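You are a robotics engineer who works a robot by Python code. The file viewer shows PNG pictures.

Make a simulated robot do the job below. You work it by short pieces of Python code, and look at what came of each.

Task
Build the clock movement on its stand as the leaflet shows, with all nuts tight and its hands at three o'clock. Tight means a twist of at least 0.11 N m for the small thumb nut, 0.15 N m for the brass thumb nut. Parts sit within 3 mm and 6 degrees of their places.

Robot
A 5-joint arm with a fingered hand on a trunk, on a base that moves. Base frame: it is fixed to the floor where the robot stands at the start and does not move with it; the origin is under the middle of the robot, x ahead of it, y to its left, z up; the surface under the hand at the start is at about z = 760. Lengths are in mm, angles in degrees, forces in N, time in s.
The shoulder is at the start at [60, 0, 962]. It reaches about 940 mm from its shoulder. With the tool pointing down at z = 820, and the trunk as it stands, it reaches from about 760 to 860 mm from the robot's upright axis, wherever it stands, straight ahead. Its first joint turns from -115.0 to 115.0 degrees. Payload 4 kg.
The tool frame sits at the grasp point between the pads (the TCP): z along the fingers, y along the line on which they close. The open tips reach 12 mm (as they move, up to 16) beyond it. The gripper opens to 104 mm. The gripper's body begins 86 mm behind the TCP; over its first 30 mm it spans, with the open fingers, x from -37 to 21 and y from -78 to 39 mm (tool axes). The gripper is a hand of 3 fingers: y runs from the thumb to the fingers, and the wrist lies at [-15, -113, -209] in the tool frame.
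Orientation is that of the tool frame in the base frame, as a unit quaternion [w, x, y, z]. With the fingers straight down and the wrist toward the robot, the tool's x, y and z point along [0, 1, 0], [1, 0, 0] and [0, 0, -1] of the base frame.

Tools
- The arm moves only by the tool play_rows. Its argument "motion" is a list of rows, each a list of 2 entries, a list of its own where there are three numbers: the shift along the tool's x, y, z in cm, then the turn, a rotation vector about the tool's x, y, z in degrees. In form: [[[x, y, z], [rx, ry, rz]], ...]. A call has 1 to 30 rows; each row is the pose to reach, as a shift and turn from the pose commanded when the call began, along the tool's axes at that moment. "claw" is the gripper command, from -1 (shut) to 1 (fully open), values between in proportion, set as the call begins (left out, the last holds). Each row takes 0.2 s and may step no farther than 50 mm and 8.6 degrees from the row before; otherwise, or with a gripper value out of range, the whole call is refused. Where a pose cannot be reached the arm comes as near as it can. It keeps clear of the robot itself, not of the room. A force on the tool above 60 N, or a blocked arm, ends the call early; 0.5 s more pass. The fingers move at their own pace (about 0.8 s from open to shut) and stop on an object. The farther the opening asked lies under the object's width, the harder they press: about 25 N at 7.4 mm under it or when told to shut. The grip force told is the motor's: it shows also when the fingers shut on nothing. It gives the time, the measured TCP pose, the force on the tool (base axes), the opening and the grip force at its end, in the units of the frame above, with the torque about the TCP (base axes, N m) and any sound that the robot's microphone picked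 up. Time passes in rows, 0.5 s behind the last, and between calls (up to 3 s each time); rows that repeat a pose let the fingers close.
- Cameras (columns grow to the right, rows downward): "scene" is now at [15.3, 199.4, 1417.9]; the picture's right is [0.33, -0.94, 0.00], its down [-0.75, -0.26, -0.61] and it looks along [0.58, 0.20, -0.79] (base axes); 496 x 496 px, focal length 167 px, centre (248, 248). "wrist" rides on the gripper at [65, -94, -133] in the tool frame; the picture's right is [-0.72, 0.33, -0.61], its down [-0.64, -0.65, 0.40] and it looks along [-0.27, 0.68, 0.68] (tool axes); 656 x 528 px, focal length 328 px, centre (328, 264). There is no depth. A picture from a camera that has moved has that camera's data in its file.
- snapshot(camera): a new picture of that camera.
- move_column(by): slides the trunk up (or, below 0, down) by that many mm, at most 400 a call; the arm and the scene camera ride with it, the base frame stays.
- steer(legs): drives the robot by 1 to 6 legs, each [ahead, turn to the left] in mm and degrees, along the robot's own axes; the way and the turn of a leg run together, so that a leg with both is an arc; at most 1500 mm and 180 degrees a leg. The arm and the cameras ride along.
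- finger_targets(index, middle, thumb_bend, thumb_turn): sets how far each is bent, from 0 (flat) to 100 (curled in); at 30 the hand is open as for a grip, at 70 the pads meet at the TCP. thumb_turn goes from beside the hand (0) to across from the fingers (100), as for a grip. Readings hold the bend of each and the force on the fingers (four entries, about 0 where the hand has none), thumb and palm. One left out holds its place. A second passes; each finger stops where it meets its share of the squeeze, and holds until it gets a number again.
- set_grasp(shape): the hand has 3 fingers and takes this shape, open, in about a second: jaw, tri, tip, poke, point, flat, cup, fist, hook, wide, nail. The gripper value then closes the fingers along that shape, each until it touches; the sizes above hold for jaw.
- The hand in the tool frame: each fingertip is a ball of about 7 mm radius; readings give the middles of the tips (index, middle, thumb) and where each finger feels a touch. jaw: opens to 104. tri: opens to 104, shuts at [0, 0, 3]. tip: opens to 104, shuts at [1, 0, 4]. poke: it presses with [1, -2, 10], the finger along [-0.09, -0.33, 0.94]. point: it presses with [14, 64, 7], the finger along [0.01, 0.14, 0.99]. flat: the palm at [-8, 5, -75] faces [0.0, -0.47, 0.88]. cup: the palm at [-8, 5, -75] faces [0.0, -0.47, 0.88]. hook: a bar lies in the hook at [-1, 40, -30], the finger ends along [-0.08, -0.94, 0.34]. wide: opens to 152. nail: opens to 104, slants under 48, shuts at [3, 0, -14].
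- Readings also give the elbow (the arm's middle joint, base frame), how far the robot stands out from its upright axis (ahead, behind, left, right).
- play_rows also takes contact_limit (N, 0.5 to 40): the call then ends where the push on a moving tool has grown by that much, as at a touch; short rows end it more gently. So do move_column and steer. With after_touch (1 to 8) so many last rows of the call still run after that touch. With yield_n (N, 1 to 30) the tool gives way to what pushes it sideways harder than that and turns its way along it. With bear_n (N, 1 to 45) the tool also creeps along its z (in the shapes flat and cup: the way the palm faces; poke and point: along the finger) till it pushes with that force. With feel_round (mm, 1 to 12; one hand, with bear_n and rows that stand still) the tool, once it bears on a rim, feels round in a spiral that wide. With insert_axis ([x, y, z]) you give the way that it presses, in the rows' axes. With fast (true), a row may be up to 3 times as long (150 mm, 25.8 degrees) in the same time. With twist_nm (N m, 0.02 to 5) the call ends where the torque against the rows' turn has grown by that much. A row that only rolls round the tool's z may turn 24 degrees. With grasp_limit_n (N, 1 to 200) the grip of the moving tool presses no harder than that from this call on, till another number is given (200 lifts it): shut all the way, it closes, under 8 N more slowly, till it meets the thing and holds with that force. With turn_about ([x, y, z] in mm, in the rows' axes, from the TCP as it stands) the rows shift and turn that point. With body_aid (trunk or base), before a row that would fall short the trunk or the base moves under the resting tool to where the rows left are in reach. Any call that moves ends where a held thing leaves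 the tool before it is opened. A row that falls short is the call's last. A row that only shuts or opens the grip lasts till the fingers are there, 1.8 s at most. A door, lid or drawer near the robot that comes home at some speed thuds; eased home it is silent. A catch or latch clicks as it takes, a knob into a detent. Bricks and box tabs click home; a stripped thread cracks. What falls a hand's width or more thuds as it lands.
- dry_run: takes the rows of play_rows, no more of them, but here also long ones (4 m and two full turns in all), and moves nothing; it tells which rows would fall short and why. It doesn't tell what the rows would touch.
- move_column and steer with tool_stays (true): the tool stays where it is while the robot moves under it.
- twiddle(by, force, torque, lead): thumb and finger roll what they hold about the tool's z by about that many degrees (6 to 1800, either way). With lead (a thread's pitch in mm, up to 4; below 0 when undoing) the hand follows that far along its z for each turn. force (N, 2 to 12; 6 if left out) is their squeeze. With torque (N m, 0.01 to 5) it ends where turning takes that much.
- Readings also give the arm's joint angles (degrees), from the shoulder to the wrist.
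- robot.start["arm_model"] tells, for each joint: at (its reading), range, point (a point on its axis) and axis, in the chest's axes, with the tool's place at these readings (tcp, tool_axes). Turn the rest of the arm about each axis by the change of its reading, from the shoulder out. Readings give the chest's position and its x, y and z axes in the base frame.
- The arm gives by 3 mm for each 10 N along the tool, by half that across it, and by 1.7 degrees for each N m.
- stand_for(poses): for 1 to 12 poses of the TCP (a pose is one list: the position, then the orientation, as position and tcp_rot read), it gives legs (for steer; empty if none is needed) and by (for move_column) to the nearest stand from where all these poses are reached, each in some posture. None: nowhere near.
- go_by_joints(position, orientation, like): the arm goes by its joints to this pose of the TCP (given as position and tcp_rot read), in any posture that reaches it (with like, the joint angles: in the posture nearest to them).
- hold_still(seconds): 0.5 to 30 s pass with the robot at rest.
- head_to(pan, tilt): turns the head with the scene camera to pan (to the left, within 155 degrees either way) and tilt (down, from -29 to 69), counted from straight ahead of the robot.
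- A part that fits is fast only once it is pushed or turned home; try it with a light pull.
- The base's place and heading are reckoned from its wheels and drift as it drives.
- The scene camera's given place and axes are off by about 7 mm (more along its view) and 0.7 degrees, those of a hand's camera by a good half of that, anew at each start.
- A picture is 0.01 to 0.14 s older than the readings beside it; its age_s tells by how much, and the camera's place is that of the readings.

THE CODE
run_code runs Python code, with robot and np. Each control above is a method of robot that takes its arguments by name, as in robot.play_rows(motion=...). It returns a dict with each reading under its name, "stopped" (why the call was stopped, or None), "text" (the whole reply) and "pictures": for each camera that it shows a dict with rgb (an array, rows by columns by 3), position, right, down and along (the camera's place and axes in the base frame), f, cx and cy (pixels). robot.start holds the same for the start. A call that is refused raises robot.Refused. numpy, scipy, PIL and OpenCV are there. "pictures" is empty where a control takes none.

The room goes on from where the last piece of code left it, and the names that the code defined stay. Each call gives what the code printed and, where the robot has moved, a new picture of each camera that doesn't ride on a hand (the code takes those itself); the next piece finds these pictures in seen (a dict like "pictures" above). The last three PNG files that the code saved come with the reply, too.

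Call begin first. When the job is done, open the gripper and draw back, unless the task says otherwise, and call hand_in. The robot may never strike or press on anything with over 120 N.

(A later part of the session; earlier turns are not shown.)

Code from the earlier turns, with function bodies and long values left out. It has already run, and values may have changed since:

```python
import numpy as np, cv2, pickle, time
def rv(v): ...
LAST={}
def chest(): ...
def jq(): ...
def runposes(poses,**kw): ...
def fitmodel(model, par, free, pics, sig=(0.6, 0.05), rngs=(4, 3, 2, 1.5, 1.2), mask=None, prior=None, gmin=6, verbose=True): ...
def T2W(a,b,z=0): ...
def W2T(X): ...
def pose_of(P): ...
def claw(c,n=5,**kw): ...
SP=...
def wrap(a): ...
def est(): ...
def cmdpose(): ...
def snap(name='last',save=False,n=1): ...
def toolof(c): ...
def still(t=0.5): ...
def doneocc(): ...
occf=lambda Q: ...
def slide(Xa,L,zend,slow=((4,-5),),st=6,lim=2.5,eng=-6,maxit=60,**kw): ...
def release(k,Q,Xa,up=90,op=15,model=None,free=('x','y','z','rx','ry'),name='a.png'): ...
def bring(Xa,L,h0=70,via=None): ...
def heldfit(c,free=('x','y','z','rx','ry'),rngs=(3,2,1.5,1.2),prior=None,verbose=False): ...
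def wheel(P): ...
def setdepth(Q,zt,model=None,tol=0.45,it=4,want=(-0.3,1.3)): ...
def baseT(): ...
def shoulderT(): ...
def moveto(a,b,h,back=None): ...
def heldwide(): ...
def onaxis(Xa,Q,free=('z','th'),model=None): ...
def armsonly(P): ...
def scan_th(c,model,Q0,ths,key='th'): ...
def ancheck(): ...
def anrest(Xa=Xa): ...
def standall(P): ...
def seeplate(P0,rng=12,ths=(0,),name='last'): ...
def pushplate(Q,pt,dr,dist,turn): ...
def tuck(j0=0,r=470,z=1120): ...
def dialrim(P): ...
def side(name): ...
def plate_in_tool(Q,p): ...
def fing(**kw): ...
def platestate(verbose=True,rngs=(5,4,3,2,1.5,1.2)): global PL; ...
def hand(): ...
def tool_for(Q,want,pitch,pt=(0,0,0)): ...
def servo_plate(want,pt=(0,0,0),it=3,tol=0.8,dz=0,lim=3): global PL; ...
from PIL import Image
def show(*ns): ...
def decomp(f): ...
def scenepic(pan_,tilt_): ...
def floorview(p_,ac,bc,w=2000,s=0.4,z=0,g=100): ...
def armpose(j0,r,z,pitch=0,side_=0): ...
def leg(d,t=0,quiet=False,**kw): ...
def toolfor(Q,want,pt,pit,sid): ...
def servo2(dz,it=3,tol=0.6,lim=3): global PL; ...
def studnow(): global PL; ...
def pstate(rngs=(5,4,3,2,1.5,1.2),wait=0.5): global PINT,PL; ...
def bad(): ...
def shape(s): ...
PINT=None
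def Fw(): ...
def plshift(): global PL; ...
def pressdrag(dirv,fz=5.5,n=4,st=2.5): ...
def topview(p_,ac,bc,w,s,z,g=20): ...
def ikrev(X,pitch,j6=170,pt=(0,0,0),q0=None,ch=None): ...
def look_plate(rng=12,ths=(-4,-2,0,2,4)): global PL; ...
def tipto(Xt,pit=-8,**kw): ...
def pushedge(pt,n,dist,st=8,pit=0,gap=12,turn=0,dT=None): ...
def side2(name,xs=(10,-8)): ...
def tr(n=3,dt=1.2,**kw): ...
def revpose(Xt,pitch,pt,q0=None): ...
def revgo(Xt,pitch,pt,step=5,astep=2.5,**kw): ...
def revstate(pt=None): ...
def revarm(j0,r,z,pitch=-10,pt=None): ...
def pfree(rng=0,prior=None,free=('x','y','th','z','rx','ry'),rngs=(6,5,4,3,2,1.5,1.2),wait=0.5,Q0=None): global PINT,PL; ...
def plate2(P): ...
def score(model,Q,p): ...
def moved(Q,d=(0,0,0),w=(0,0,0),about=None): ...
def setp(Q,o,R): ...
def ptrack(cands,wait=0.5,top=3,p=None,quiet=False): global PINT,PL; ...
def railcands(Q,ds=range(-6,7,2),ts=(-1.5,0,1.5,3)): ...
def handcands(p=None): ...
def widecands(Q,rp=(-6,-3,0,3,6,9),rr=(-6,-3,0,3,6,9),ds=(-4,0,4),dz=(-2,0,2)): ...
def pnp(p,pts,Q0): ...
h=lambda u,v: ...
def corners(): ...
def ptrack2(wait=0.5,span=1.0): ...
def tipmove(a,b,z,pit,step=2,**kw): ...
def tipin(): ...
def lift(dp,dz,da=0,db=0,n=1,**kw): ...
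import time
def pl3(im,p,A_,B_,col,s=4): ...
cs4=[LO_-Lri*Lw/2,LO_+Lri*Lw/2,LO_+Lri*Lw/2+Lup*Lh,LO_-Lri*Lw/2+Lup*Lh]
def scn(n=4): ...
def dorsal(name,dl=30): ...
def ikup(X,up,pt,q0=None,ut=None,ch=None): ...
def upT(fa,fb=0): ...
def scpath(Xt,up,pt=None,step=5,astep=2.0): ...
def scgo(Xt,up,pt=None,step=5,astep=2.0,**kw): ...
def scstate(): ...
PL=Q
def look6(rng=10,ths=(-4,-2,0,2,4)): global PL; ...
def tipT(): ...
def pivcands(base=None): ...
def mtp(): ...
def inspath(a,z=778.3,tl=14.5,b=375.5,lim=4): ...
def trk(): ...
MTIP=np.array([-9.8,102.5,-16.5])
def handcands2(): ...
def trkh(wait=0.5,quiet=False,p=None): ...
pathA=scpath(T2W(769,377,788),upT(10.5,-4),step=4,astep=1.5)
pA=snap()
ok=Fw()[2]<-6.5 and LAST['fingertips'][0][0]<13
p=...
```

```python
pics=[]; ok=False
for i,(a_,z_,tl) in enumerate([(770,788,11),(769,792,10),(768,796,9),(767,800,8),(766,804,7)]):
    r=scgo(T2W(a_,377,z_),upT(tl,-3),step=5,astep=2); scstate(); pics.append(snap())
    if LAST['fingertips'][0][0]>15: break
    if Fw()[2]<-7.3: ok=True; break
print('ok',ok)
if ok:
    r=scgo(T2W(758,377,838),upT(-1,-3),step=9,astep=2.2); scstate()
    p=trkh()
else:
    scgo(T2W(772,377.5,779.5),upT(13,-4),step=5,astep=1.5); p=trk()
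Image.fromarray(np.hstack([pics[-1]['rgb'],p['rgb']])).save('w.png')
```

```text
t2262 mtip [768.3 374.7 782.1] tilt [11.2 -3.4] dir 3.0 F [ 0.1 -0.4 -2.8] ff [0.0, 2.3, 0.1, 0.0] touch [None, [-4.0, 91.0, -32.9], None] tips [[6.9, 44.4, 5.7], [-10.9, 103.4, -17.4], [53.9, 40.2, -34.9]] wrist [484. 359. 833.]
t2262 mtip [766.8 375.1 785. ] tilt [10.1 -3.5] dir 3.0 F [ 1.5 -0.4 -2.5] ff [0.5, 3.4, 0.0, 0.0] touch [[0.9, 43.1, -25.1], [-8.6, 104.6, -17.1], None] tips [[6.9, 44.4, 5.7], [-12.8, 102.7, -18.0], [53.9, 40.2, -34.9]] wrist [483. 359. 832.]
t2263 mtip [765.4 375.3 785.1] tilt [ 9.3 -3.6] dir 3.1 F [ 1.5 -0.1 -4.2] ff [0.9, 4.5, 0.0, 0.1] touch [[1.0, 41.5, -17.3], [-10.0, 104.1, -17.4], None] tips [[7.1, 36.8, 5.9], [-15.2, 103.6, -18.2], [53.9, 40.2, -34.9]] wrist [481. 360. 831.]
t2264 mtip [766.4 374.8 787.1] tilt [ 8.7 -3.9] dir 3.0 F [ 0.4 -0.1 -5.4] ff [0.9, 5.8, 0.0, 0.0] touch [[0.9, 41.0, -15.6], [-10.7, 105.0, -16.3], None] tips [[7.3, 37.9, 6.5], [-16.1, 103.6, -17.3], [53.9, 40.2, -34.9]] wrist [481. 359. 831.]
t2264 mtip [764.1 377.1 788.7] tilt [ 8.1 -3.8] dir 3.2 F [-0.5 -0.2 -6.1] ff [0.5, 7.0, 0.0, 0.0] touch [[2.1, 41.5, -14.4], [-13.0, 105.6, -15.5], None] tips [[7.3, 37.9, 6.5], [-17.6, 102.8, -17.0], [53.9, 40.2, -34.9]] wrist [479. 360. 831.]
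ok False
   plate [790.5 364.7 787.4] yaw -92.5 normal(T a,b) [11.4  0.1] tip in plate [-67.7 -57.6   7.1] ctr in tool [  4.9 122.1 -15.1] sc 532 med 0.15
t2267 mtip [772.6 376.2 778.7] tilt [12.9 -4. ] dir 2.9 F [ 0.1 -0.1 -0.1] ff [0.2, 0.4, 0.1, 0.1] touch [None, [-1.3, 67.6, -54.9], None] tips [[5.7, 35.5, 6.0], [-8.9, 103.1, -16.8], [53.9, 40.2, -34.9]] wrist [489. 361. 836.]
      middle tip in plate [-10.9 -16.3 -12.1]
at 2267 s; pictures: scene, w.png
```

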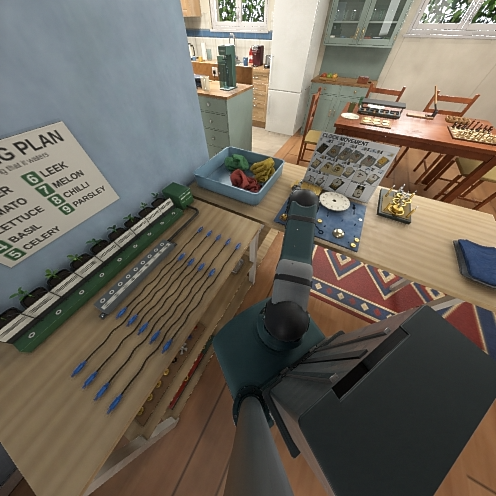

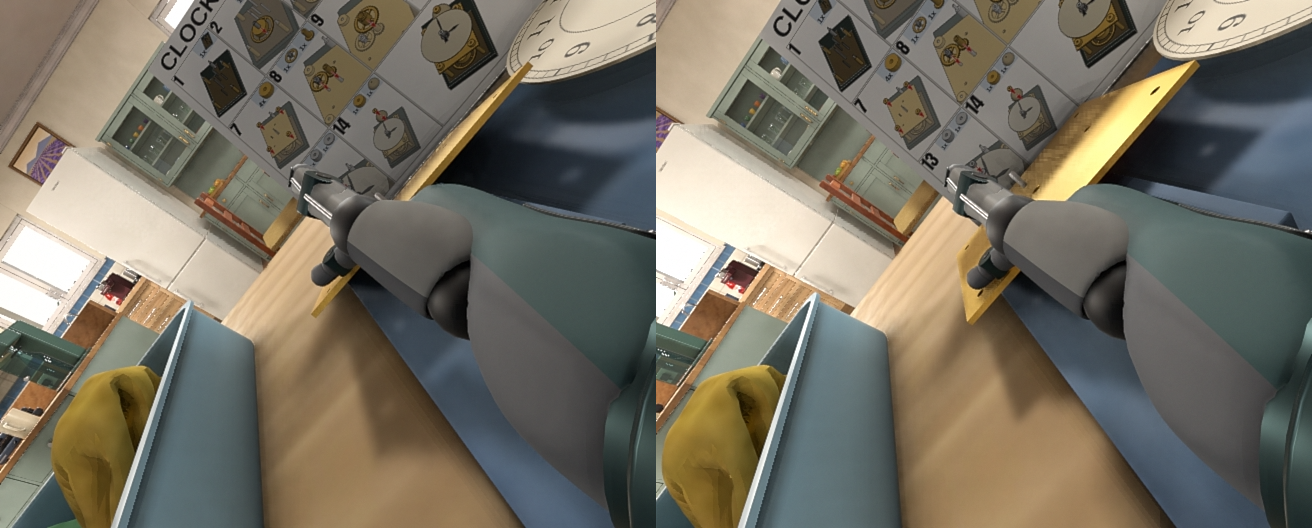

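```python
PLr=dict(PL); o,R=pose_of(PL); Rr=rv(T2W(0,1,0)*-11.4); piv=T2W(789,365,782.3); setp(PLr,piv+Rr@(o-piv)-T2W(3,0,0),Rr@R)
scgo(T2W(772,376,779.5),upT(13,0),step=2,astep=2)
shape('cup'); print(LAST['fingertips'],LAST['finger forces']); claw(0.55,5); p=trk(); corners()
Image.fromarray(p['rgb']).resize((1312,1056),Image.LANCZOS).save('w.png')
```

```text
[[20.5, 100.9, -32.2], [-8.8, 107.2, -20.4], [53.9, 40.2, -34.9]] [0.1, 0.1, 0.0, 0.0, 0.0, 0.0]
   plate [790.7 364.3 786.4] yaw -92.2 normal(T a,b) [11.4  0.1] tip in plate [-10.3 -26.9  14.7] ctr in tool [  4.7 122.1 -13.4] sc 502 med 0.13
t2271 mtip [773.3 373.9 777.4] tilt [12.9 -0.2] dir 2.6 F [ 0.3  0.2 -0.5] ff [0.0, 0.2, 0.0, 0.0] touch None tips [[18.7, 94.0, -21.3], [-8.7, 104.1, -15.4], [53.9, 40.2, -34.9]] wrist [489. 359. 836.]
      middle tip in plate [ -9.  -15.6 -12.3]
corners [[718.0, 277.0, 797.0], [855.0, 272.0, 769.0], [862.0, 451.0, 768.0], [725.0, 457.0, 796.0]]
underside over rails [(720, 336, 796.8), (720, 394, 796.7), (789, 336, 782.7), (789, 394, 782.6)]
at 2271 s; pictures: scene, w.png
```

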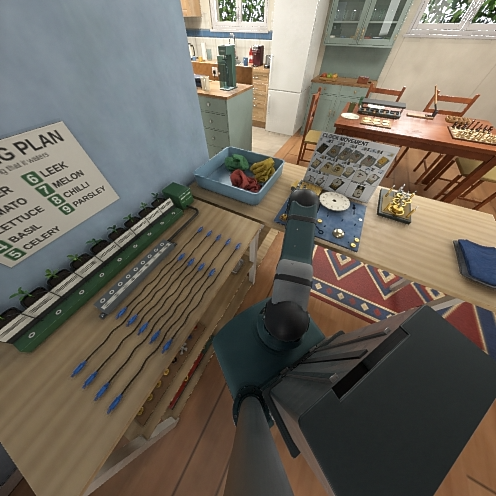

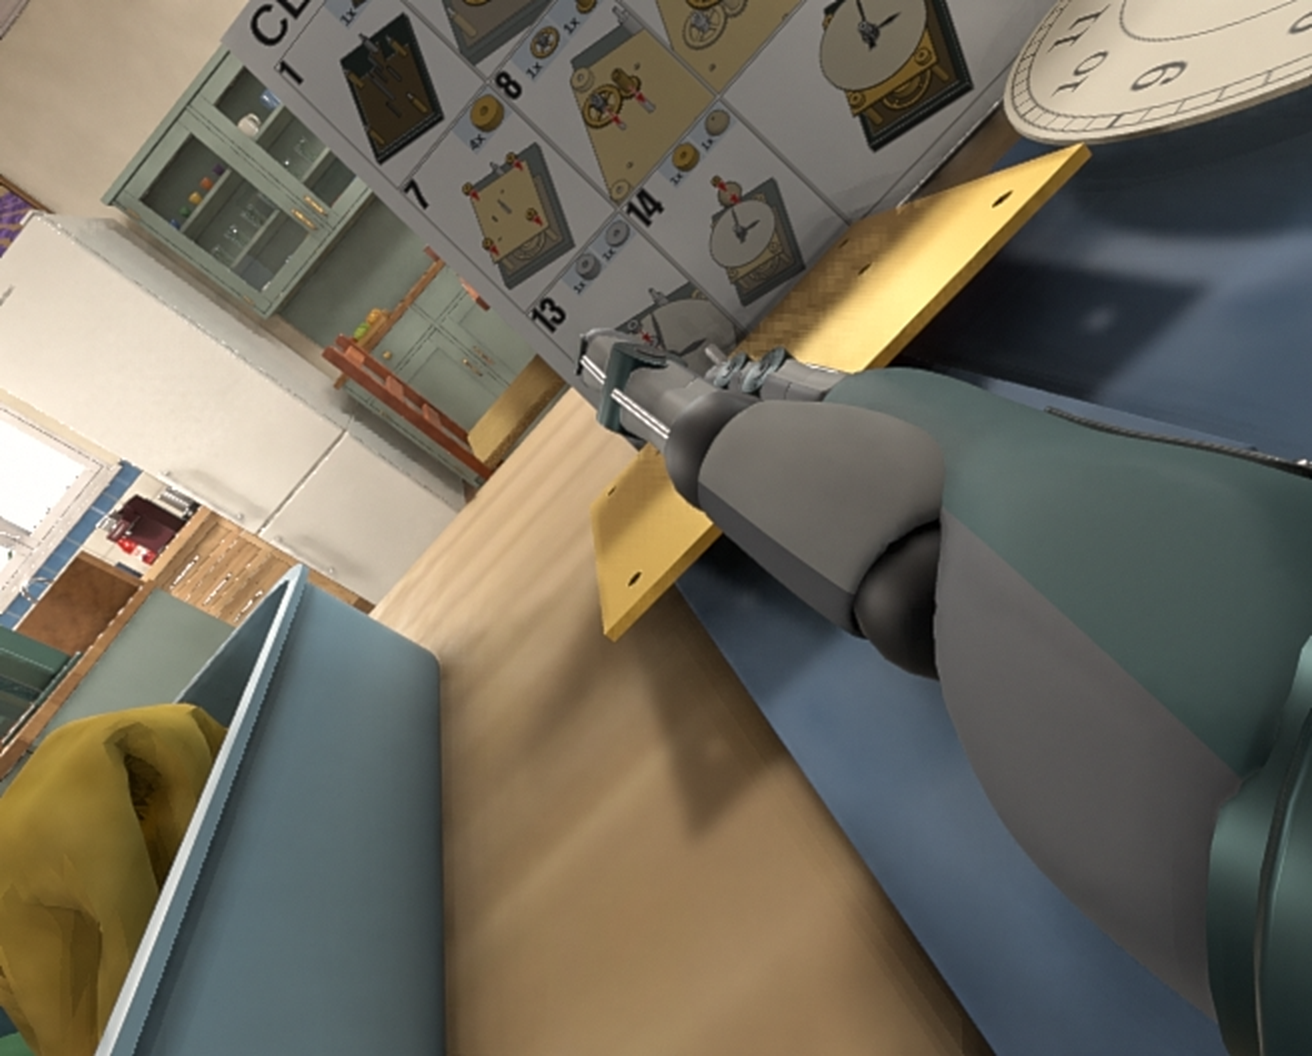

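```python
MTIP=np.array([-9.5,103,-16.])
for fb in (8,15,21,26):
    r=scgo(T2W(773,377.5,779.8),upT(12.5,fb),step=2,astep=2,contact_limit=5); p=trk()
    if LAST['finger forces'][0]>0.8: break
Image.fromarray(p['rgb']).resize((1312,1056),Image.LANCZOS).save('w.png')
```

```text
STOPPED stopped in row 4: the force on the tool changed by as much as was asked; the commanded pose now lies on the row's line, as far along as the tool got
   plate [790.9 364.2 785.5] yaw -92.3 normal(T a,b) [12.6  0. ] tip in plate [-18.  -27.9  14.1] ctr in tool [  1.7 125.8 -17.5] sc 494 med 0.13
t2274 mtip [773.  377.5 778. ] tilt [12.9  7.8] dir 2.8 F [-0.9 -1.   1.5] ff [0.0, 0.4, 0.0, 0.1] touch None tips [[18.1, 93.8, -21.0], [-8.7, 104.1, -15.4], [53.9, 40.2, -34.9]] wrist [489. 361. 839.]
      middle tip in plate [-12.7 -16.3 -11.3]
STOPPED stopped in row 3: the force on the tool changed by as much as was asked; the commanded pose now lies on the row's line, as far along as the tool got
   plate [791.3 363.7 786.2] yaw -92.5 normal(T a,b) [13.7 -0. ] tip in plate [-20.1 -28.3  15. ] ctr in tool [ -1.2 126.2 -18.3] sc 435 med 0.18
t2275 mtip [773.4 378.  778.4] tilt [12.6 11.1] dir 2.9 F [-0.2 -1.7  0. ] ff [0.1, 0.9, 0.1, 0.1] touch [None, [-1.9, 69.0, -51.2], None] tips [[18.1, 93.8, -21.0], [-10.2, 103.7, -16.1], [53.9, 40.2, -34.9]] wrist [490. 361. 840.]
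      middle tip in plate [-13.6 -16.1 -11.9]
   plate [798.  363.5 784.7] yaw -93.9 normal(T a,b) [14.6  0.4] tip in plate [-21.6 -36.1  14.1] ctr in tool [ -3.9 130.4 -13.4] sc 325 med 0.25
t2278 mtip [773.5 372.9 778.1] tilt [12.3 21.1] dir 2.9 F [-0.3 -0.  -1. ] ff [1.1, 2.8, 0.1, 0.0] touch [[7.9, 61.2, -49.6], [-4.1, 95.1, -36.6], None] tips [[19.1, 93.1, -20.9], [-12.0, 104.5, -17.5], [53.9, 40.2, -34.9]] wrist [491. 357. 843.]
      middle tip in plate [ -7.9 -22.6 -12.6]
at 2278 s; pictures: scene, w.png
```

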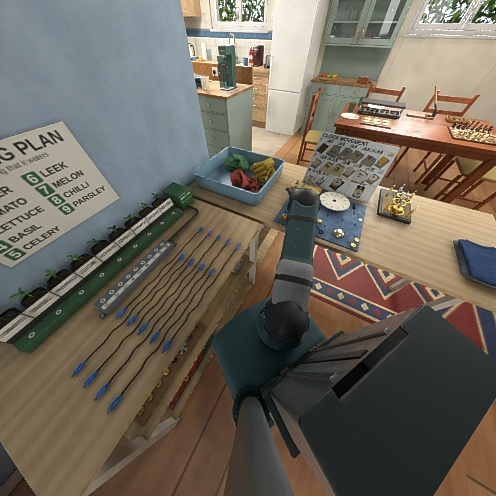

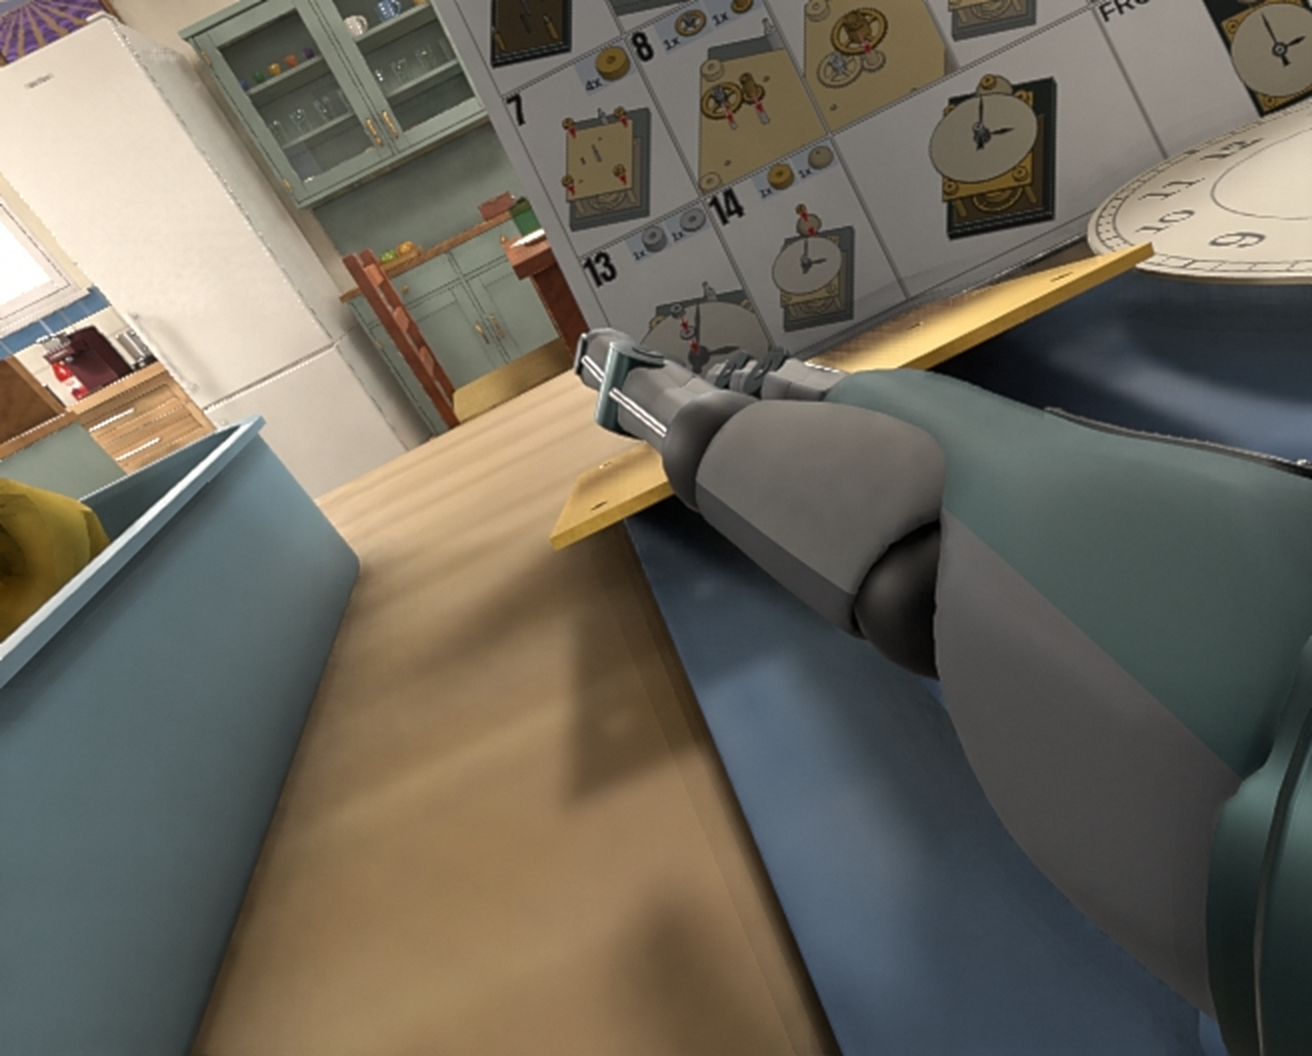

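```python
r=scgo(T2W(773,374,779.5),upT(13,0),step=2,astep=3); 
PLb=dict(PL)
def pivcands(base=None):
    base=PLr if base is None else base
    out=[]; o,R=pose_of(base); piv=T2W(789,365,782.3)
    for th_ in np.arange(0,21,1.5):
        Rr=rv(T2W(0,1,0)*th_)
        for d in (-3,0,3,6,9,12,15):
            Q=dict(base); setp(Q,piv+Rr@(o+T2W(d,0,0)-piv),Rr@R); out.append(Q)
    return out
p=trk(); corners()
Image.fromarray(p['rgb']).resize((1312,1056),Image.LANCZOS).save('w.png')
im=cv2.resize(p['rgb'],None,fx=2,fy=2,interpolation=cv2.INTER_CUBIC)
o,R=pose_of(PL); c4=[o+R@np.array([a,b,0]) for a,b in((90,-70),(90,70),(-90,70),(-90,-70))]
for i in range(4): pl3(im,p,c4[i],c4[(i+1)%4],(255,0,0),2)
for i in range(4): pl3(im,p,cs4[i],cs4[(i+1)%4],(0,255,0),2)
Image.fromarray(im).save('w.png')
```

```text
plate [791.5 363.8 786.1] yaw -92.5 normal(T a,b) [17.9 -0. ] tip in plate [ -9.  -28.9  16.9] ctr in tool [ -0.5 120.4 -12.2] sc 456 med 0.13
t2280 mtip [773.1 370.8 780.3] tilt [12.7  0.1] dir 2.4 F [-0.4  0.2 -0.5] ff [0.0, 0.3, 0.1, 0.0] touch [None, [-3.1, 102.5, -15.1], None] tips [[19.1, 93.1, -20.9], [-9.8, 102.9, -16.8], [53.9, 40.2, -34.9]] wrist [490. 357. 838.]
      middle tip in plate [ -6.2 -15.9 -11.3]
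corners [[720.0, 277.0, 805.0], [853.0, 271.0, 762.0], [861.0, 450.0, 759.0], [728.0, 457.0, 803.0]]
underside over rails [(720, 336, 805.3), (720, 394, 805.3), (789, 336, 782.7), (789, 394, 782.7)]
at 2280 s; pictures: scene, w.png
```

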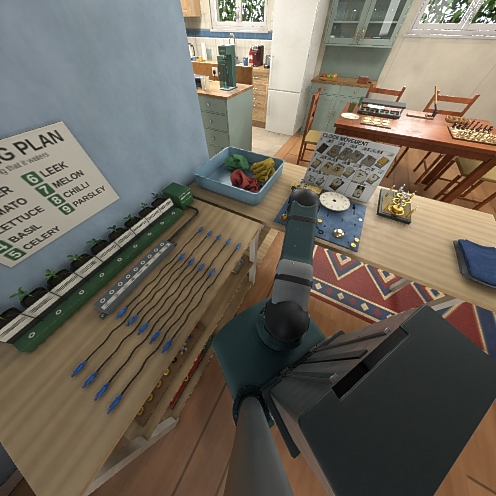

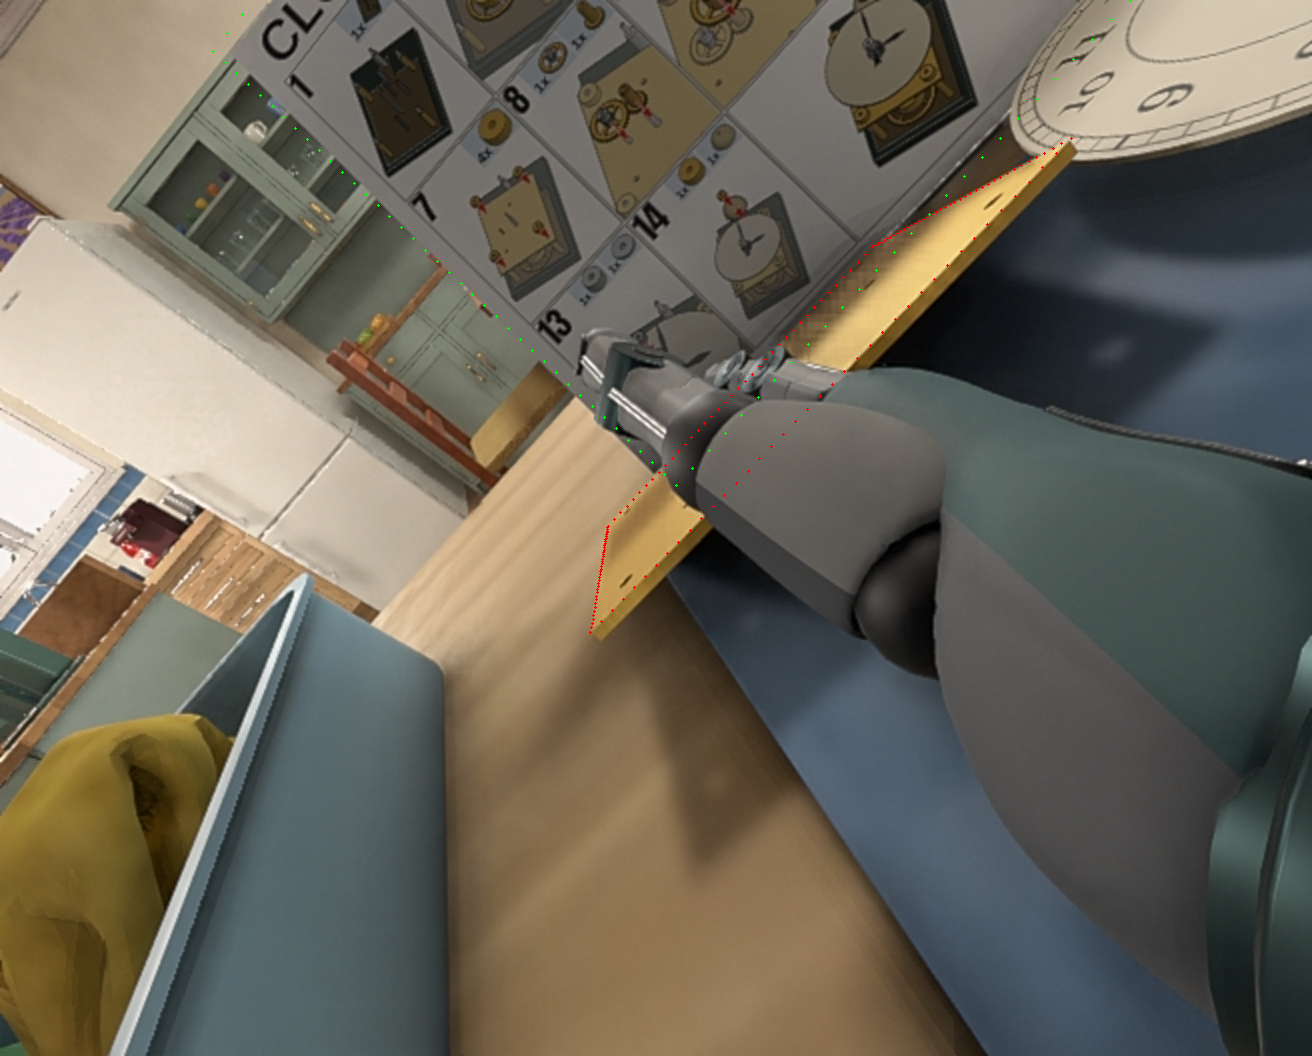

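```python
def pivcands(base=None):
    out=[]; o,R=pose_of(PL); piv=T2W(789,365,782.3)
    for th_ in (-6,-4,-2,0,2,4):
        Rr=rv(T2W(0,1,0)*th_)
        for d in (-3,0,3):
            for db in (-4,0,3):
                Q=dict(PL); setp(Q,piv+Rr@(o+T2W(d,db,0)-piv),Rr@R); out.append(Q)
    return out
r=scgo(T2W(774,376,778.5),upT(15.5,0),step=2,astep=2,contact_limit=4); p=trk()
r=scgo(T2W(785,377.5,777.8),upT(15.5,0),step=2,astep=2,contact_limit=4); p=trk()
```

```text
plate [791.1 364.6 785.9] yaw -92.6 normal(T a,b) [17.7  0. ] tip in plate [-11.5 -26.5  16.4] ctr in tool [  1.4 120.6 -15. ] sc 481 med 0.10
t2282 mtip [774.9 375.1 780. ] tilt [15.1  0.3] dir 2.5 F [-0.4 -0.3  0.1] ff [0.0, 0.1, 0.1, 0.1] touch None tips [[19.1, 93.1, -20.9], [-8.6, 102.5, -16.0], [53.9, 40.2, -34.9]] wrist [494. 360. 849.]
      middle tip in plate [ -9.8 -14.1 -10.6]
   plate [791.7 364.7 785.6] yaw -92.7 normal(T a,b) [17.8  0.1] tip in plate [-13.8 -15.2  18.3] ctr in tool [  0.1 112.8 -23.7] sc 487 med 0.10
t2284 mtip [785.7 376.2 776.3] tilt [15.3  0.1] dir 2.4 F [-0.4  0.2 -0.9] ff [0.1, 1.1, 0.0, 0.0] touch [None, [-2.9, 92.0, -30.3], None] tips [[19.1, 93.1, -20.9], [-10.4, 102.6, -16.4], [53.9, 40.2, -34.9]] wrist [506. 362. 848.]
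      middle tip in plate [-11.3  -3.4 -10.8]
at 2284 s; pictures: scene
```

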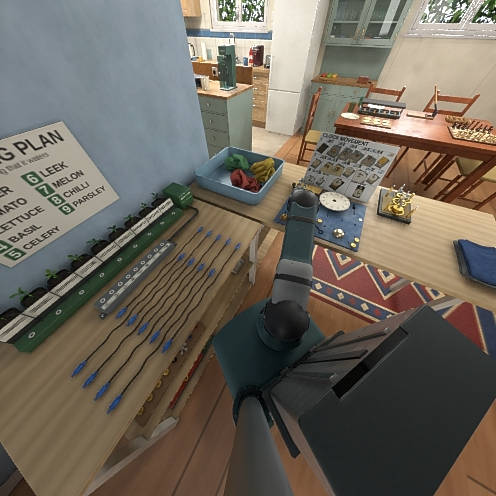

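```python
r=scgo(T2W(783.5,380,777.8),upT(15.5,-6),step=2,astep=2,contact_limit=5); p=trk()
for i in range(4):
    fing(index=46)
    if LAST['bend'][0]>=42: break
p=trk()
Image.fromarray(p['rgb']).resize((1312,1056),Image.LANCZOS).save('w.png')
```

```text
plate [791.6 363.3 785.6] yaw -92.7 normal(T a,b) [17.8  0.1] tip in plate [-12.6 -17.2  18.6] ctr in tool [  1.3 114.9 -22.9] sc 451 med 0.12
t2286 mtip [784.5 376.5 777.1] tilt [15.6 -5.8] dir 2.6 F [ 0.2 -0.4 -2.2] ff [0.1, 2.4, 0.0, 0.0] touch [None, [-6.5, 101.7, -13.2], None] tips [[19.1, 93.1, -20.9], [-10.5, 103.4, -16.6], [53.9, 40.2, -34.9]] wrist [504. 363. 849.]
      middle tip in plate [-13.   -4.8 -10.3]
{'index': 46} -> [36.0, 3.0, 76.0, 25.0] ff [0.5, 2.6, 0.0, 0.2, 0.1, 0.0] gf 1.8 tips [[6.5, 49.7, 5.0], [-10.5, 103.4, -16.6], [53.9, 40.2, -34.9]] touch [[0.2, 41.6, -41.4], [-2.2, 90.1, -31.3], None] F [1.1, -0.9, -1.3] None
{'index': 46} -> [41.0, 2.0, 76.0, 25.0] ff [1.4, 3.2, 0.0, 0.1, 0.0, 0.0] gf 2.5 tips [[5.8, 45.3, 3.4], [-10.5, 103.4, -16.6], [53.9, 40.2, -34.9]] touch [[0.3, 45.3, -43.0], [-3.0, 89.1, -32.9], None] F [-0.2, 0.0, -1.4] None
{'index': 46} -> [45.0, 3.0, 76.0, 25.0] ff [0.7, 3.7, 0.0, 0.1, 0.0, 0.0] gf 2.7 tips [[5.3, 40.3, 3.1], [-10.3, 101.7, -14.4], [53.9, 40.2, -34.9]] touch [[0.9, 44.9, -43.5], [-7.8, 100.9, -12.0], None] F [0.3, -1.5, -1.2] None
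   plate [792.4 364.7 786.2] yaw -92.5 normal(T a,b) [17.2  0. ] tip in plate [-62.8 -44.1   9. ] ctr in tool [  1.2 114.  -21.6] sc 551 med 0.14
t2290 mtip [784.7 379.1 777.8] tilt [15.6 -5.8] dir 2.6 F [-0.3 -0.8 -2. ] ff [0.7, 3.7, 0.1, 0.0] touch [[1.5, 46.2, -44.3], [-6.3, 100.1, -12.0], None] tips [[5.1, 41.2, 3.8], [-10.3, 101.7, -14.4], [53.9, 40.2, -34.9]] wrist [504. 362. 849.]
      middle tip in plate [-14.1  -5.5 -10.3]
at 2290 s; pictures: scene, w.png
```

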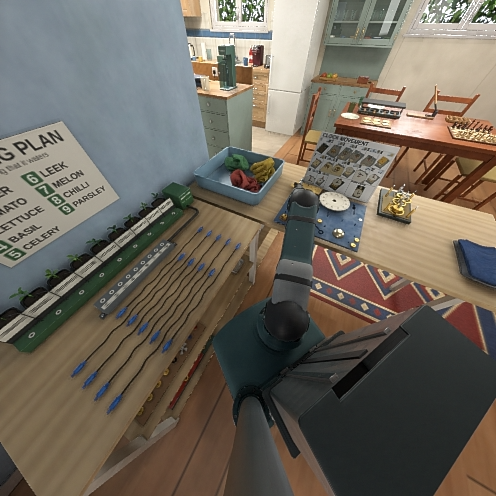

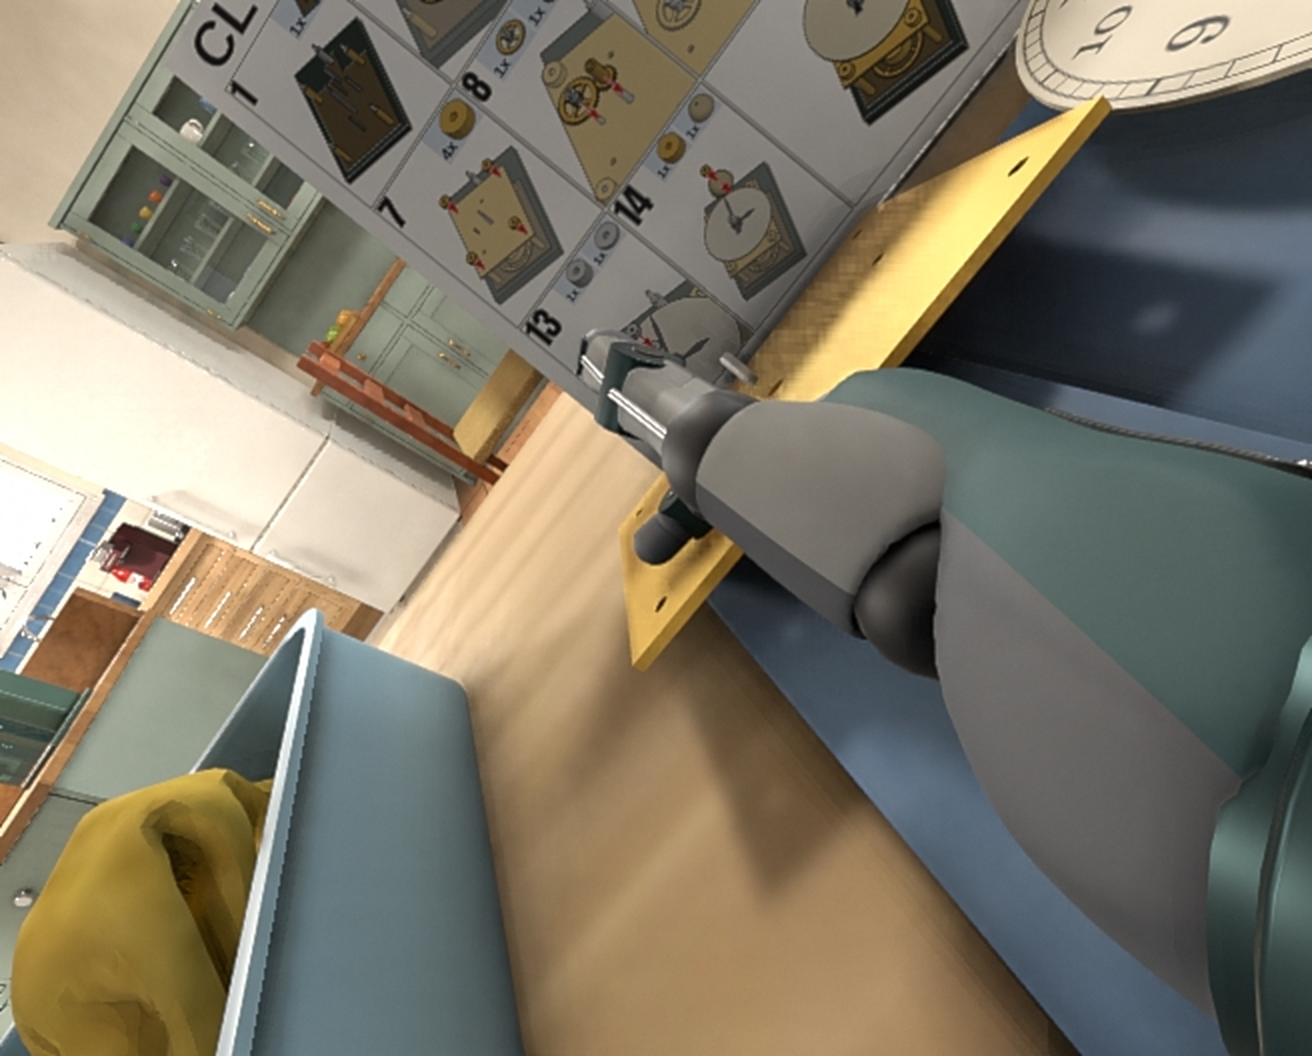

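```python
MTIP=np.array([-9.8,102.5,-15.5])
def handcands2(wide=1):
    P,Rt=est(); out=[]
    Qh=dict(PL); setp(Qh,P+Rt@PINT[0],Rt@PINT[1]); c=P+Rt@np.array(LAST['fingertips'][1])
    fwd=Rt@np.array([0,.8,.6]); lat=np.cross(Rt[:,0],fwd)
    for r_ in np.array((-3,-1.5,0,1.5,3))*wide:
        for p_ in np.array((-2,-1,0,1,2))*wide:
            for d in (0,3):
                out.append(moved(Qh,d=fwd*d,w=fwd*r_+lat*p_,about=c))
    return out
def guess_inhand():
    # plate pose from the fingertip readings: on the middle tip, under the index arc
    global PINT
    m=np.array(LAST['fingertips'][1]); ix=np.array(LAST['fingertips'][0])
    A_=m+[9.5,0,0]; B_=ix-[6,0,0]; C_=np.array([1.5+0.5*(ix[0]-5.5),45,-44])
    n=np.cross(B_-A_,C_-A_); n/=np.linalg.norm(n); n*=np.sign(n[0])
    y=PINT[1][:,1]-n*(n@PINT[1][:,1]); y/=np.linalg.norm(y); x=np.cross(y,n)
    PINT=(A_+14*x+7*y,np.c_[x,y,n]); return n
PINT0=(PINT[0].copy(),PINT[1].copy())
pics=[]; ok=False
for i,(a_,z_,tl,fb) in enumerate([(783,794,10,5),(783,800,8.5,9),(783,805,7.5,10),(782,811,6.5,10),(781,817,5,10)]):
    r=scgo(T2W(a_,378,z_),upT(tl,fb),step=6,astep=3); scstate(); pics.append(snap())
    if LAST['fingertips'][0][0]>15 or LAST['fingertips'][1][0]<-28: break
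    if Fw()[2]<-7.6: ok=True; break
print('ok',ok)
if ok:
    n=guess_inhand(); print('normal in tool',n.round(3))
    UT=n
    r=scgo(T2W(768,378,885),upT(-0.5,0),step=12,astep=3); scstate()
    n=guess_inhand(); print('normal in tool',n.round(3))
    p=snap(); ptrack(handcands2(2),p=p,top=3); print(mtp())
else:
    scgo(T2W(783.5,378,778.5),upT(15.5,-4),step=5,astep=2.5); p=trk()
Image.fromarray(np.hstack([pics[-1]['rgb'],p['rgb']])).save('w.png')
```

```text
t2292 mtip [779.  378.9 782.1] tilt [10.9  3.8] dir 2.7 F [ 0.4 -0.7 -8.2] ff [3.0, 11.3, 0.1, 0.1] touch [[3.0, 46.9, -43.7], [-12.4, 101.8, -14.2], None] tips [[7.7, 44.1, 1.2], [-17.2, 100.5, -15.4], [53.9, 40.2, -34.9]] wrist [497. 361. 840.]
ok True
normal in tool [0.98 0.17 0.02]
t2294 mtip [769.7 370.6 873.8] tilt [ 0.1 -1.1] dir 2.8 F [-0.5 -0.7 -7.9] ff [3.0, 11.1, 0.0, 0.0] touch [[3.6, 45.3, -42.2], [-13.2, 105.5, -18.3], None] tips [[8.2, 45.1, 3.2], [-16.6, 103.7, -18.0], [53.9, 40.2, -34.9]] wrist [484. 357. 834.]
normal in tool [0.99 0.16 0.01]
   plate [776.  357.1 881.2] yaw -95.0 normal(T a,b) [ 0.5 -0.9] tip in plate [-63.9 -47.9   6.7] ctr in tool [-10.5 118.2 -23.8] sc 507 med 0.13
[-12.7  -7.4  -7.7]
at 2294 s; pictures: scene, w.png
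```

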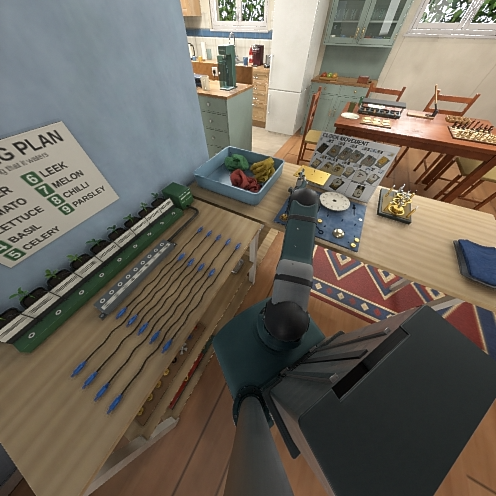

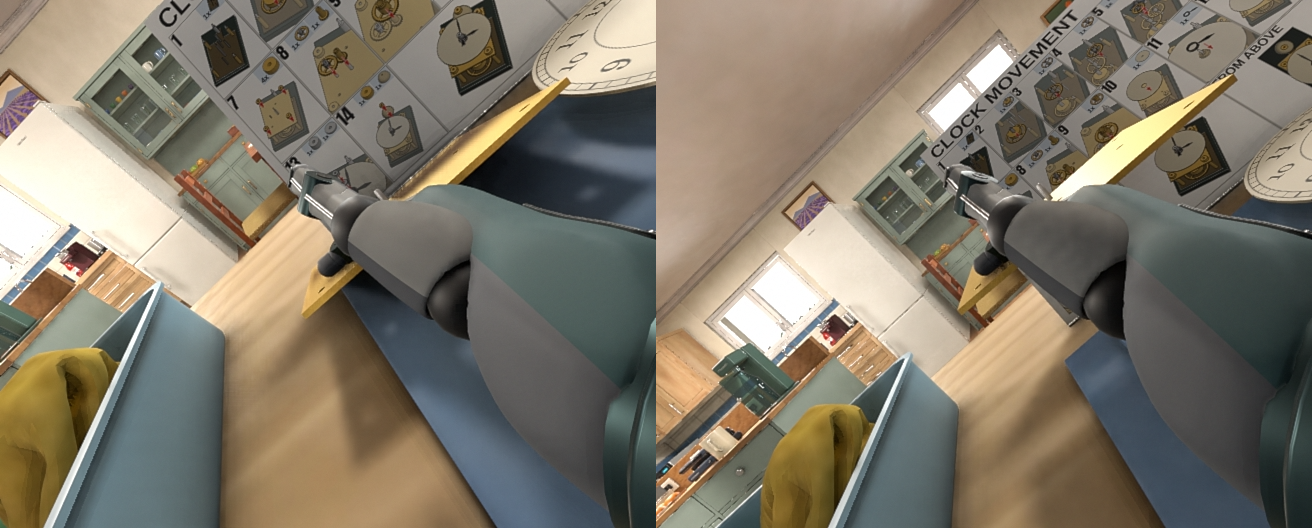

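```python
HIST=[]
def qtrack(p=None,quiet=False,wide=1):
    global PL,PINT
    if p is None: p=snap()
    P,Rt=toolof(p); Qh=dict(PL); setp(Qh,P+Rt@PINT[0],Rt@PINT[1]); c=P+Rt@np.array(LAST['fingertips'][1])
    fwd=Rt@np.array([0,.8,.6]); lat=np.cross(Rt[:,0],fwd)
    cands=[Qh]+[moved(Qh,w=fwd*r_*wide+lat*p_*wide,d=lat*d*wide,about=c) for r_ in (-1.5,0,1.5) for p_ in (-1,0,1) for d in (-2.5,0,2.5)]
    cs=sorted(cands,key=lambda Q:-score(plate2,Q,p))[:2]; res=[]
    for Q in cs:
        Q=fitmodel(plate2,Q,['x','y','th','z','rx','ry'],[p],sig=None,rngs=(3,2,1.5,1.2),prior=dict(z=3,rx=3,ry=3),verbose=False)[0]
        res.append((score(plate2,Q,p),fitmodel.med,Q))
    s,m,PL=max(res,key=lambda r:r[0]); o,R=pose_of(PL); PINT=(Rt.T@(o-P),Rt.T@R)
    yaw=np.degrees(np.arctan2(PINT[1][1,1],PINT[1][2,1]))
    HIST.append((LAST['clock'],PINT[0].copy(),yaw,np.degrees(W2T(R[:,2])[:2])))
    if not quiet: print('t%.1f'%LAST['clock'],'pl',W2T(o).round(1),'yaw %.1f'%wrap(PL['th']-SP['th']),'N',np.degrees(W2T(R[:,2])[:2]).round(1),'inhand',PINT[0].round(1),'%.1f'%yaw,'mtp',mtp(),'tips',LAST['fingertips'][:2],'ff',LAST['finger forces'][:2],'Fz %.1f'%Fw()[2],'sc %.0f %.2f'%(s,m))
    return p
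def relevel(D=(0,0),thr=0.35,dX=(0,0,0),gain=1.0,**kw):
    N=pose_of(PL)[1][:,2]; Dw=upT(*D) if len(D)==2 else np.array(D)
    e=Dw-N
    if np.degrees(np.linalg.norm(e))<thr and not np.any(dX): return None
    P,R=cmdpose(); u=R@UT+gain*e; u/=np.linalg.norm(u)
    return scgo(P+R@PINT[0]+np.array(dX,float),u,pt=PINT[0],**kw)
for i in range(6):
    t0=time.time(); p=qtrack(); dt=time.time()-t0
    if relevel() is None: still(1.0)
    if np.linalg.norm(HIST[-1][1]-HIST[0][1])>6: break
print(dt)
```

```text
t2293.7 pl [775.9 357.1 881.2] yaw -95.1 N [ 0.5 -0.9] inhand [-10.5 118.1 -23.8] 56.0 mtp [-12.7  -7.4  -7.7] tips [[8.2, 45.1, 3.2], [-16.6, 103.7, -18.0]] ff [3.0, 11.1] Fz -7.9 sc 506 0.12
t2294.2 pl [775.6 357.7 881.9] yaw -95.1 N [ 0.1 -0.1] inhand [-10.4 117.6 -24. ] 55.9 mtp [-12.6  -7.   -8.3] tips [[8.2, 45.1, 3.2], [-16.6, 103.7, -18.0]] ff [3.2, 11.2] Fz -8.1 sc 493 0.15
t2295.3 pl [776.  357.5 882.8] yaw -95.2 N [-0.  -0.1] inhand [-10.5 118.1 -23.9] 56.0 mtp [-12.9  -7.4  -7.5] tips [[7.8, 46.4, 3.2], [-16.6, 103.7, -18.0]] ff [2.9, 11.0] Fz -7.9 sc 505 0.13
t2296.3 pl [776.2 357.4 882.8] yaw -95.3 N [ 0.  -0.1] inhand [-10.6 118.3 -23.8] 56.1 mtp [-12.9  -7.6  -7.5] tips [[7.8, 46.4, 3.2], [-16.6, 103.7, -18.0]] ff [3.0, 11.2] Fz -7.8 sc 493 0.13
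t2297.3 pl [776.1 357.3 882.8] yaw -95.3 N [-0.  -0.1] inhand [-10.5 118.2 -24. ] 56.1 mtp [-13.   -7.4  -7.5] tips [[7.8, 46.4, 3.2], [-16.6, 103.7, -18.0]] ff [3.1, 11.1] Fz -8.3 sc 499 0.14
t2298.3 pl [776.2 357.4 882.8] yaw -95.3 N [ 0.  -0.1] inhand [-10.6 118.3 -23.8] 56.1 mtp [-12.9  -7.6  -7.5] tips [[7.8, 46.4, 3.2], [-16.6, 103.7, -18.0]] ff [3.1, 11.1] Fz -8.1 sc 494 0.12
1.9241650104522705
at 2299 s; pictures: scene
```

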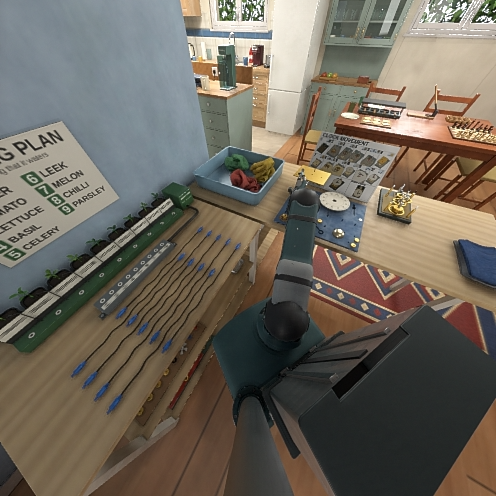

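```python
def plate_go(Xc,step=10,D=(0,0),**kw):
    o,R=pose_of(PL)
    return relevel(D=D,thr=-1,dX=np.array(Xc)-o,step=step,**kw)
print(jq(),shoulderT())
plate_go(T2W(740,350,930)); p=qtrack()
plate_go(T2W(620,310,965),step=14); p=qtrack()
plate_go(T2W(520,280,965),step=14); p=qtrack()
relevel(); p=qtrack(); print(jq(),LAST['elbow'],LAST['stands out'])
```

```text
[ 44.2  65.6  73.3 -56.4  83.1] [-83.2  210.83 969.96]
t2301.0 pl [740.  349.3 928.7] yaw -95.1 N [ 0.2 -0.2] inhand [-10.7 118.5 -24.1] 56.0 mtp [-12.6  -7.5  -8. ] tips [[7.8, 46.4, 3.2], [-17.6, 104.0, -17.9]] ff [3.0, 11.2] Fz -7.3 sc 504 0.12
t2303.5 pl [619.4 310.2 965.3] yaw -95.9 N [-0.  -0.2] inhand [-10.9 118.4 -24.5] 56.1 mtp [-13.1  -7.   -8.7] tips [[7.8, 46.4, 3.2], [-17.6, 104.0, -17.9]] ff [3.0, 11.1] Fz -8.3 sc 499 0.14
t2305.6 pl [519.5 279.8 963.1] yaw -96.3 N [0.2 0.1] inhand [-11.  118.6 -24.1] 56.0 mtp [-12.8  -7.7  -8.5] tips [[7.8, 46.4, 3.2], [-17.6, 104.0, -17.9]] ff [3.1, 11.2] Fz -8.9 sc 467 0.14
t2305.6 pl [519.6 280.  963.1] yaw -96.2 N [0.2 0.2] inhand [-11.  118.5 -23.8] 56.0 mtp [-12.6  -7.8  -8.4] tips [[7.8, 46.4, 3.2], [-17.6, 104.0, -17.9]] ff [3.1, 11.2] Fz -8.9 sc 479 0.16
[ 45.2  29.  137.1 -83.4  82.5] [-2.1, 260.6, 1250.6] [479.0, 286.0, 326.0, 478.0]
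at 2306 s; pictures: scene
```

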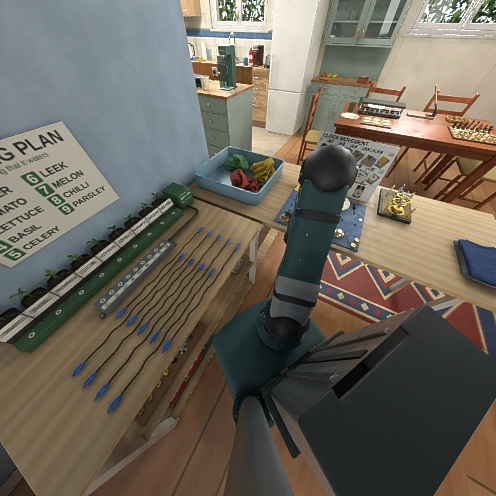

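```python
leg(0,-15); p=qtrack(); still(1.0); p=qtrack()
```

```text
leg 0 -15 -> [-114.9  160.9   43.4] moved 2.7 -15.3 dt 1.5 None
t2307.1 pl [528.4 110.7 963.3] yaw -111.2 N [ 0.3 -0. ] inhand [-10.8 117.8 -24.3] 55.8 mtp [-12.6  -6.3  -8.6] tips [[7.8, 46.4, 3.2], [-17.6, 104.0, -17.9]] ff [3.1, 11.1] Fz -8.0 sc 472 0.12
t2308.1 pl [528.5 109.5 957.9] yaw -111.0 N [ 1.1 -1.8] inhand [-11.  117.4 -24.7] 55.7 mtp [-12.8  -6.1  -8.6] tips [[8.4, 46.3, 2.6], [-17.6, 104.0, -17.9]] ff [3.1, 11.0] Fz -7.9 sc 484 0.12
at 2308 s; pictures: scene
```

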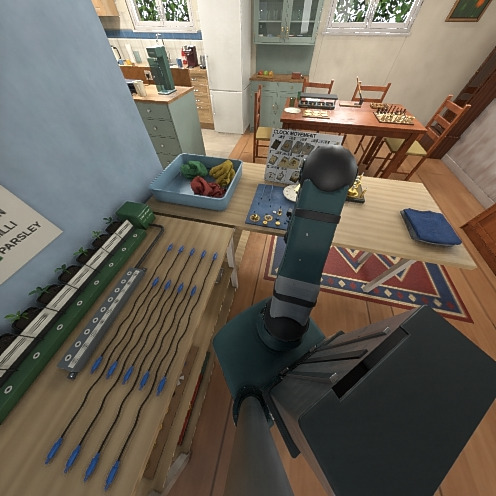

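```python
ZC=965
def fixlevel(quiet=False):
    still(0.5); p=qtrack(quiet=True)
    relevel(thr=-1,dX=(0,0,ZC-PL['z'])); p=qtrack(quiet=quiet)
    if np.degrees(np.linalg.norm(pose_of(PL)[1][:2,2]))>0.7: relevel(); p=qtrack(quiet=quiet)
    return p
def legc(d,t,**kw):
    r=leg(d,t,**kw); p=fixlevel(); return r
p=fixlevel()
legc(0,-40)
```

```text
t2309.5 pl [527.6 108.8 964.7] yaw -111.4 N [-0.1 -0.1] inhand [-11.2 117.7 -24.5] 55.8 mtp [-13.1  -6.3  -8.8] tips [[8.4, 46.3, 2.6], [-17.6, 104.0, -17.9]] ff [2.9, 10.9] Fz -8.1 sc 465 0.09
leg 0 -40 -> [-111.9  163.7    4. ] moved 4.1 -39.5 dt 2.4 None
t2313.2 pl [ 347.2 -293.1  964.8] yaw -151.7 N [ 0.2 -0.4] inhand [-11.5 118.3 -24.2] 56.2 mtp [-13.   -7.7  -7.8] tips [[7.8, 46.4, 2.1], [-17.6, 104.0, -18.4]] ff [3.2, 11.1] Fz -8.6 sc 408 0.10
at 2313 s; pictures: scene
```

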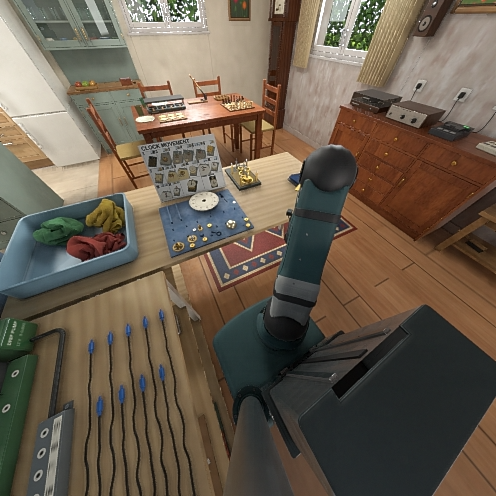

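```python
def swing(dj,step=1.5):
    P,R=cmdpose(); c,C=chest(); sh_=c+C@np.array([60,0,0.]); n=int(np.ceil(abs(dj)/step)); out=[]
    for i in range(1,n+1):
        s=i/n; s=0.5*s+0.5*(0.5-0.5*np.cos(np.pi*s))
        Rr=rv(C[:,2]*(-dj*s)); out.append((sh_+Rr@(P-sh_),Rr@R))
    return runposes(out)
swing(-45,step=2); p=qtrack(); print(jq())
legc(0,-42); legc(0,-42); print(baseT())
```

```text
t2318.5 pl [553.9 124.4 950.3] yaw -106.4 N [ 1.4 -0.1] inhand [-11.3 118.8 -23.7] 55.8 mtp [-11.9  -8.   -7.7] tips [[7.8, 46.4, 2.1], [-17.6, 104.0, -18.4]] ff [3.1, 11.2] Fz -8.1 sc 483 0.12
[  0.5  30.9 136.4 -83.7  82.5]
leg 0 -42 -> [-113.4  161.   -38.4] moved 3.1 -42.3 dt 2.6 None
t2323.0 pl [ 357.9 -316.   964.3] yaw -148.4 N [ 0.  -0.3] inhand [-11.5 118.4 -23.3] 55.6 mtp [-13.4  -7.   -7.9] tips [[8.5, 45.7, 1.6], [-18.3, 103.7, -16.9]] ff [2.9, 10.8] Fz -7.5 sc 441 0.12
leg 0 -42 -> [-116.3  159.4  -80.4] moved 3.4 -42.0 dt 2.7 None
t2327.2 pl [ -83.9 -510.8  966.4] yaw 169.4 N [0.1 0.1] inhand [-11.6 118.9 -24.2] 55.7 mtp [-12.6  -7.3  -8.4] tips [[8.5, 45.7, 1.6], [-18.0, 104.3, -18.4]] ff [2.9, 11.0] Fz -7.3 sc 416 0.10
[-116.35  159.43  -80.39]
at 2327 s; pictures: scene
```

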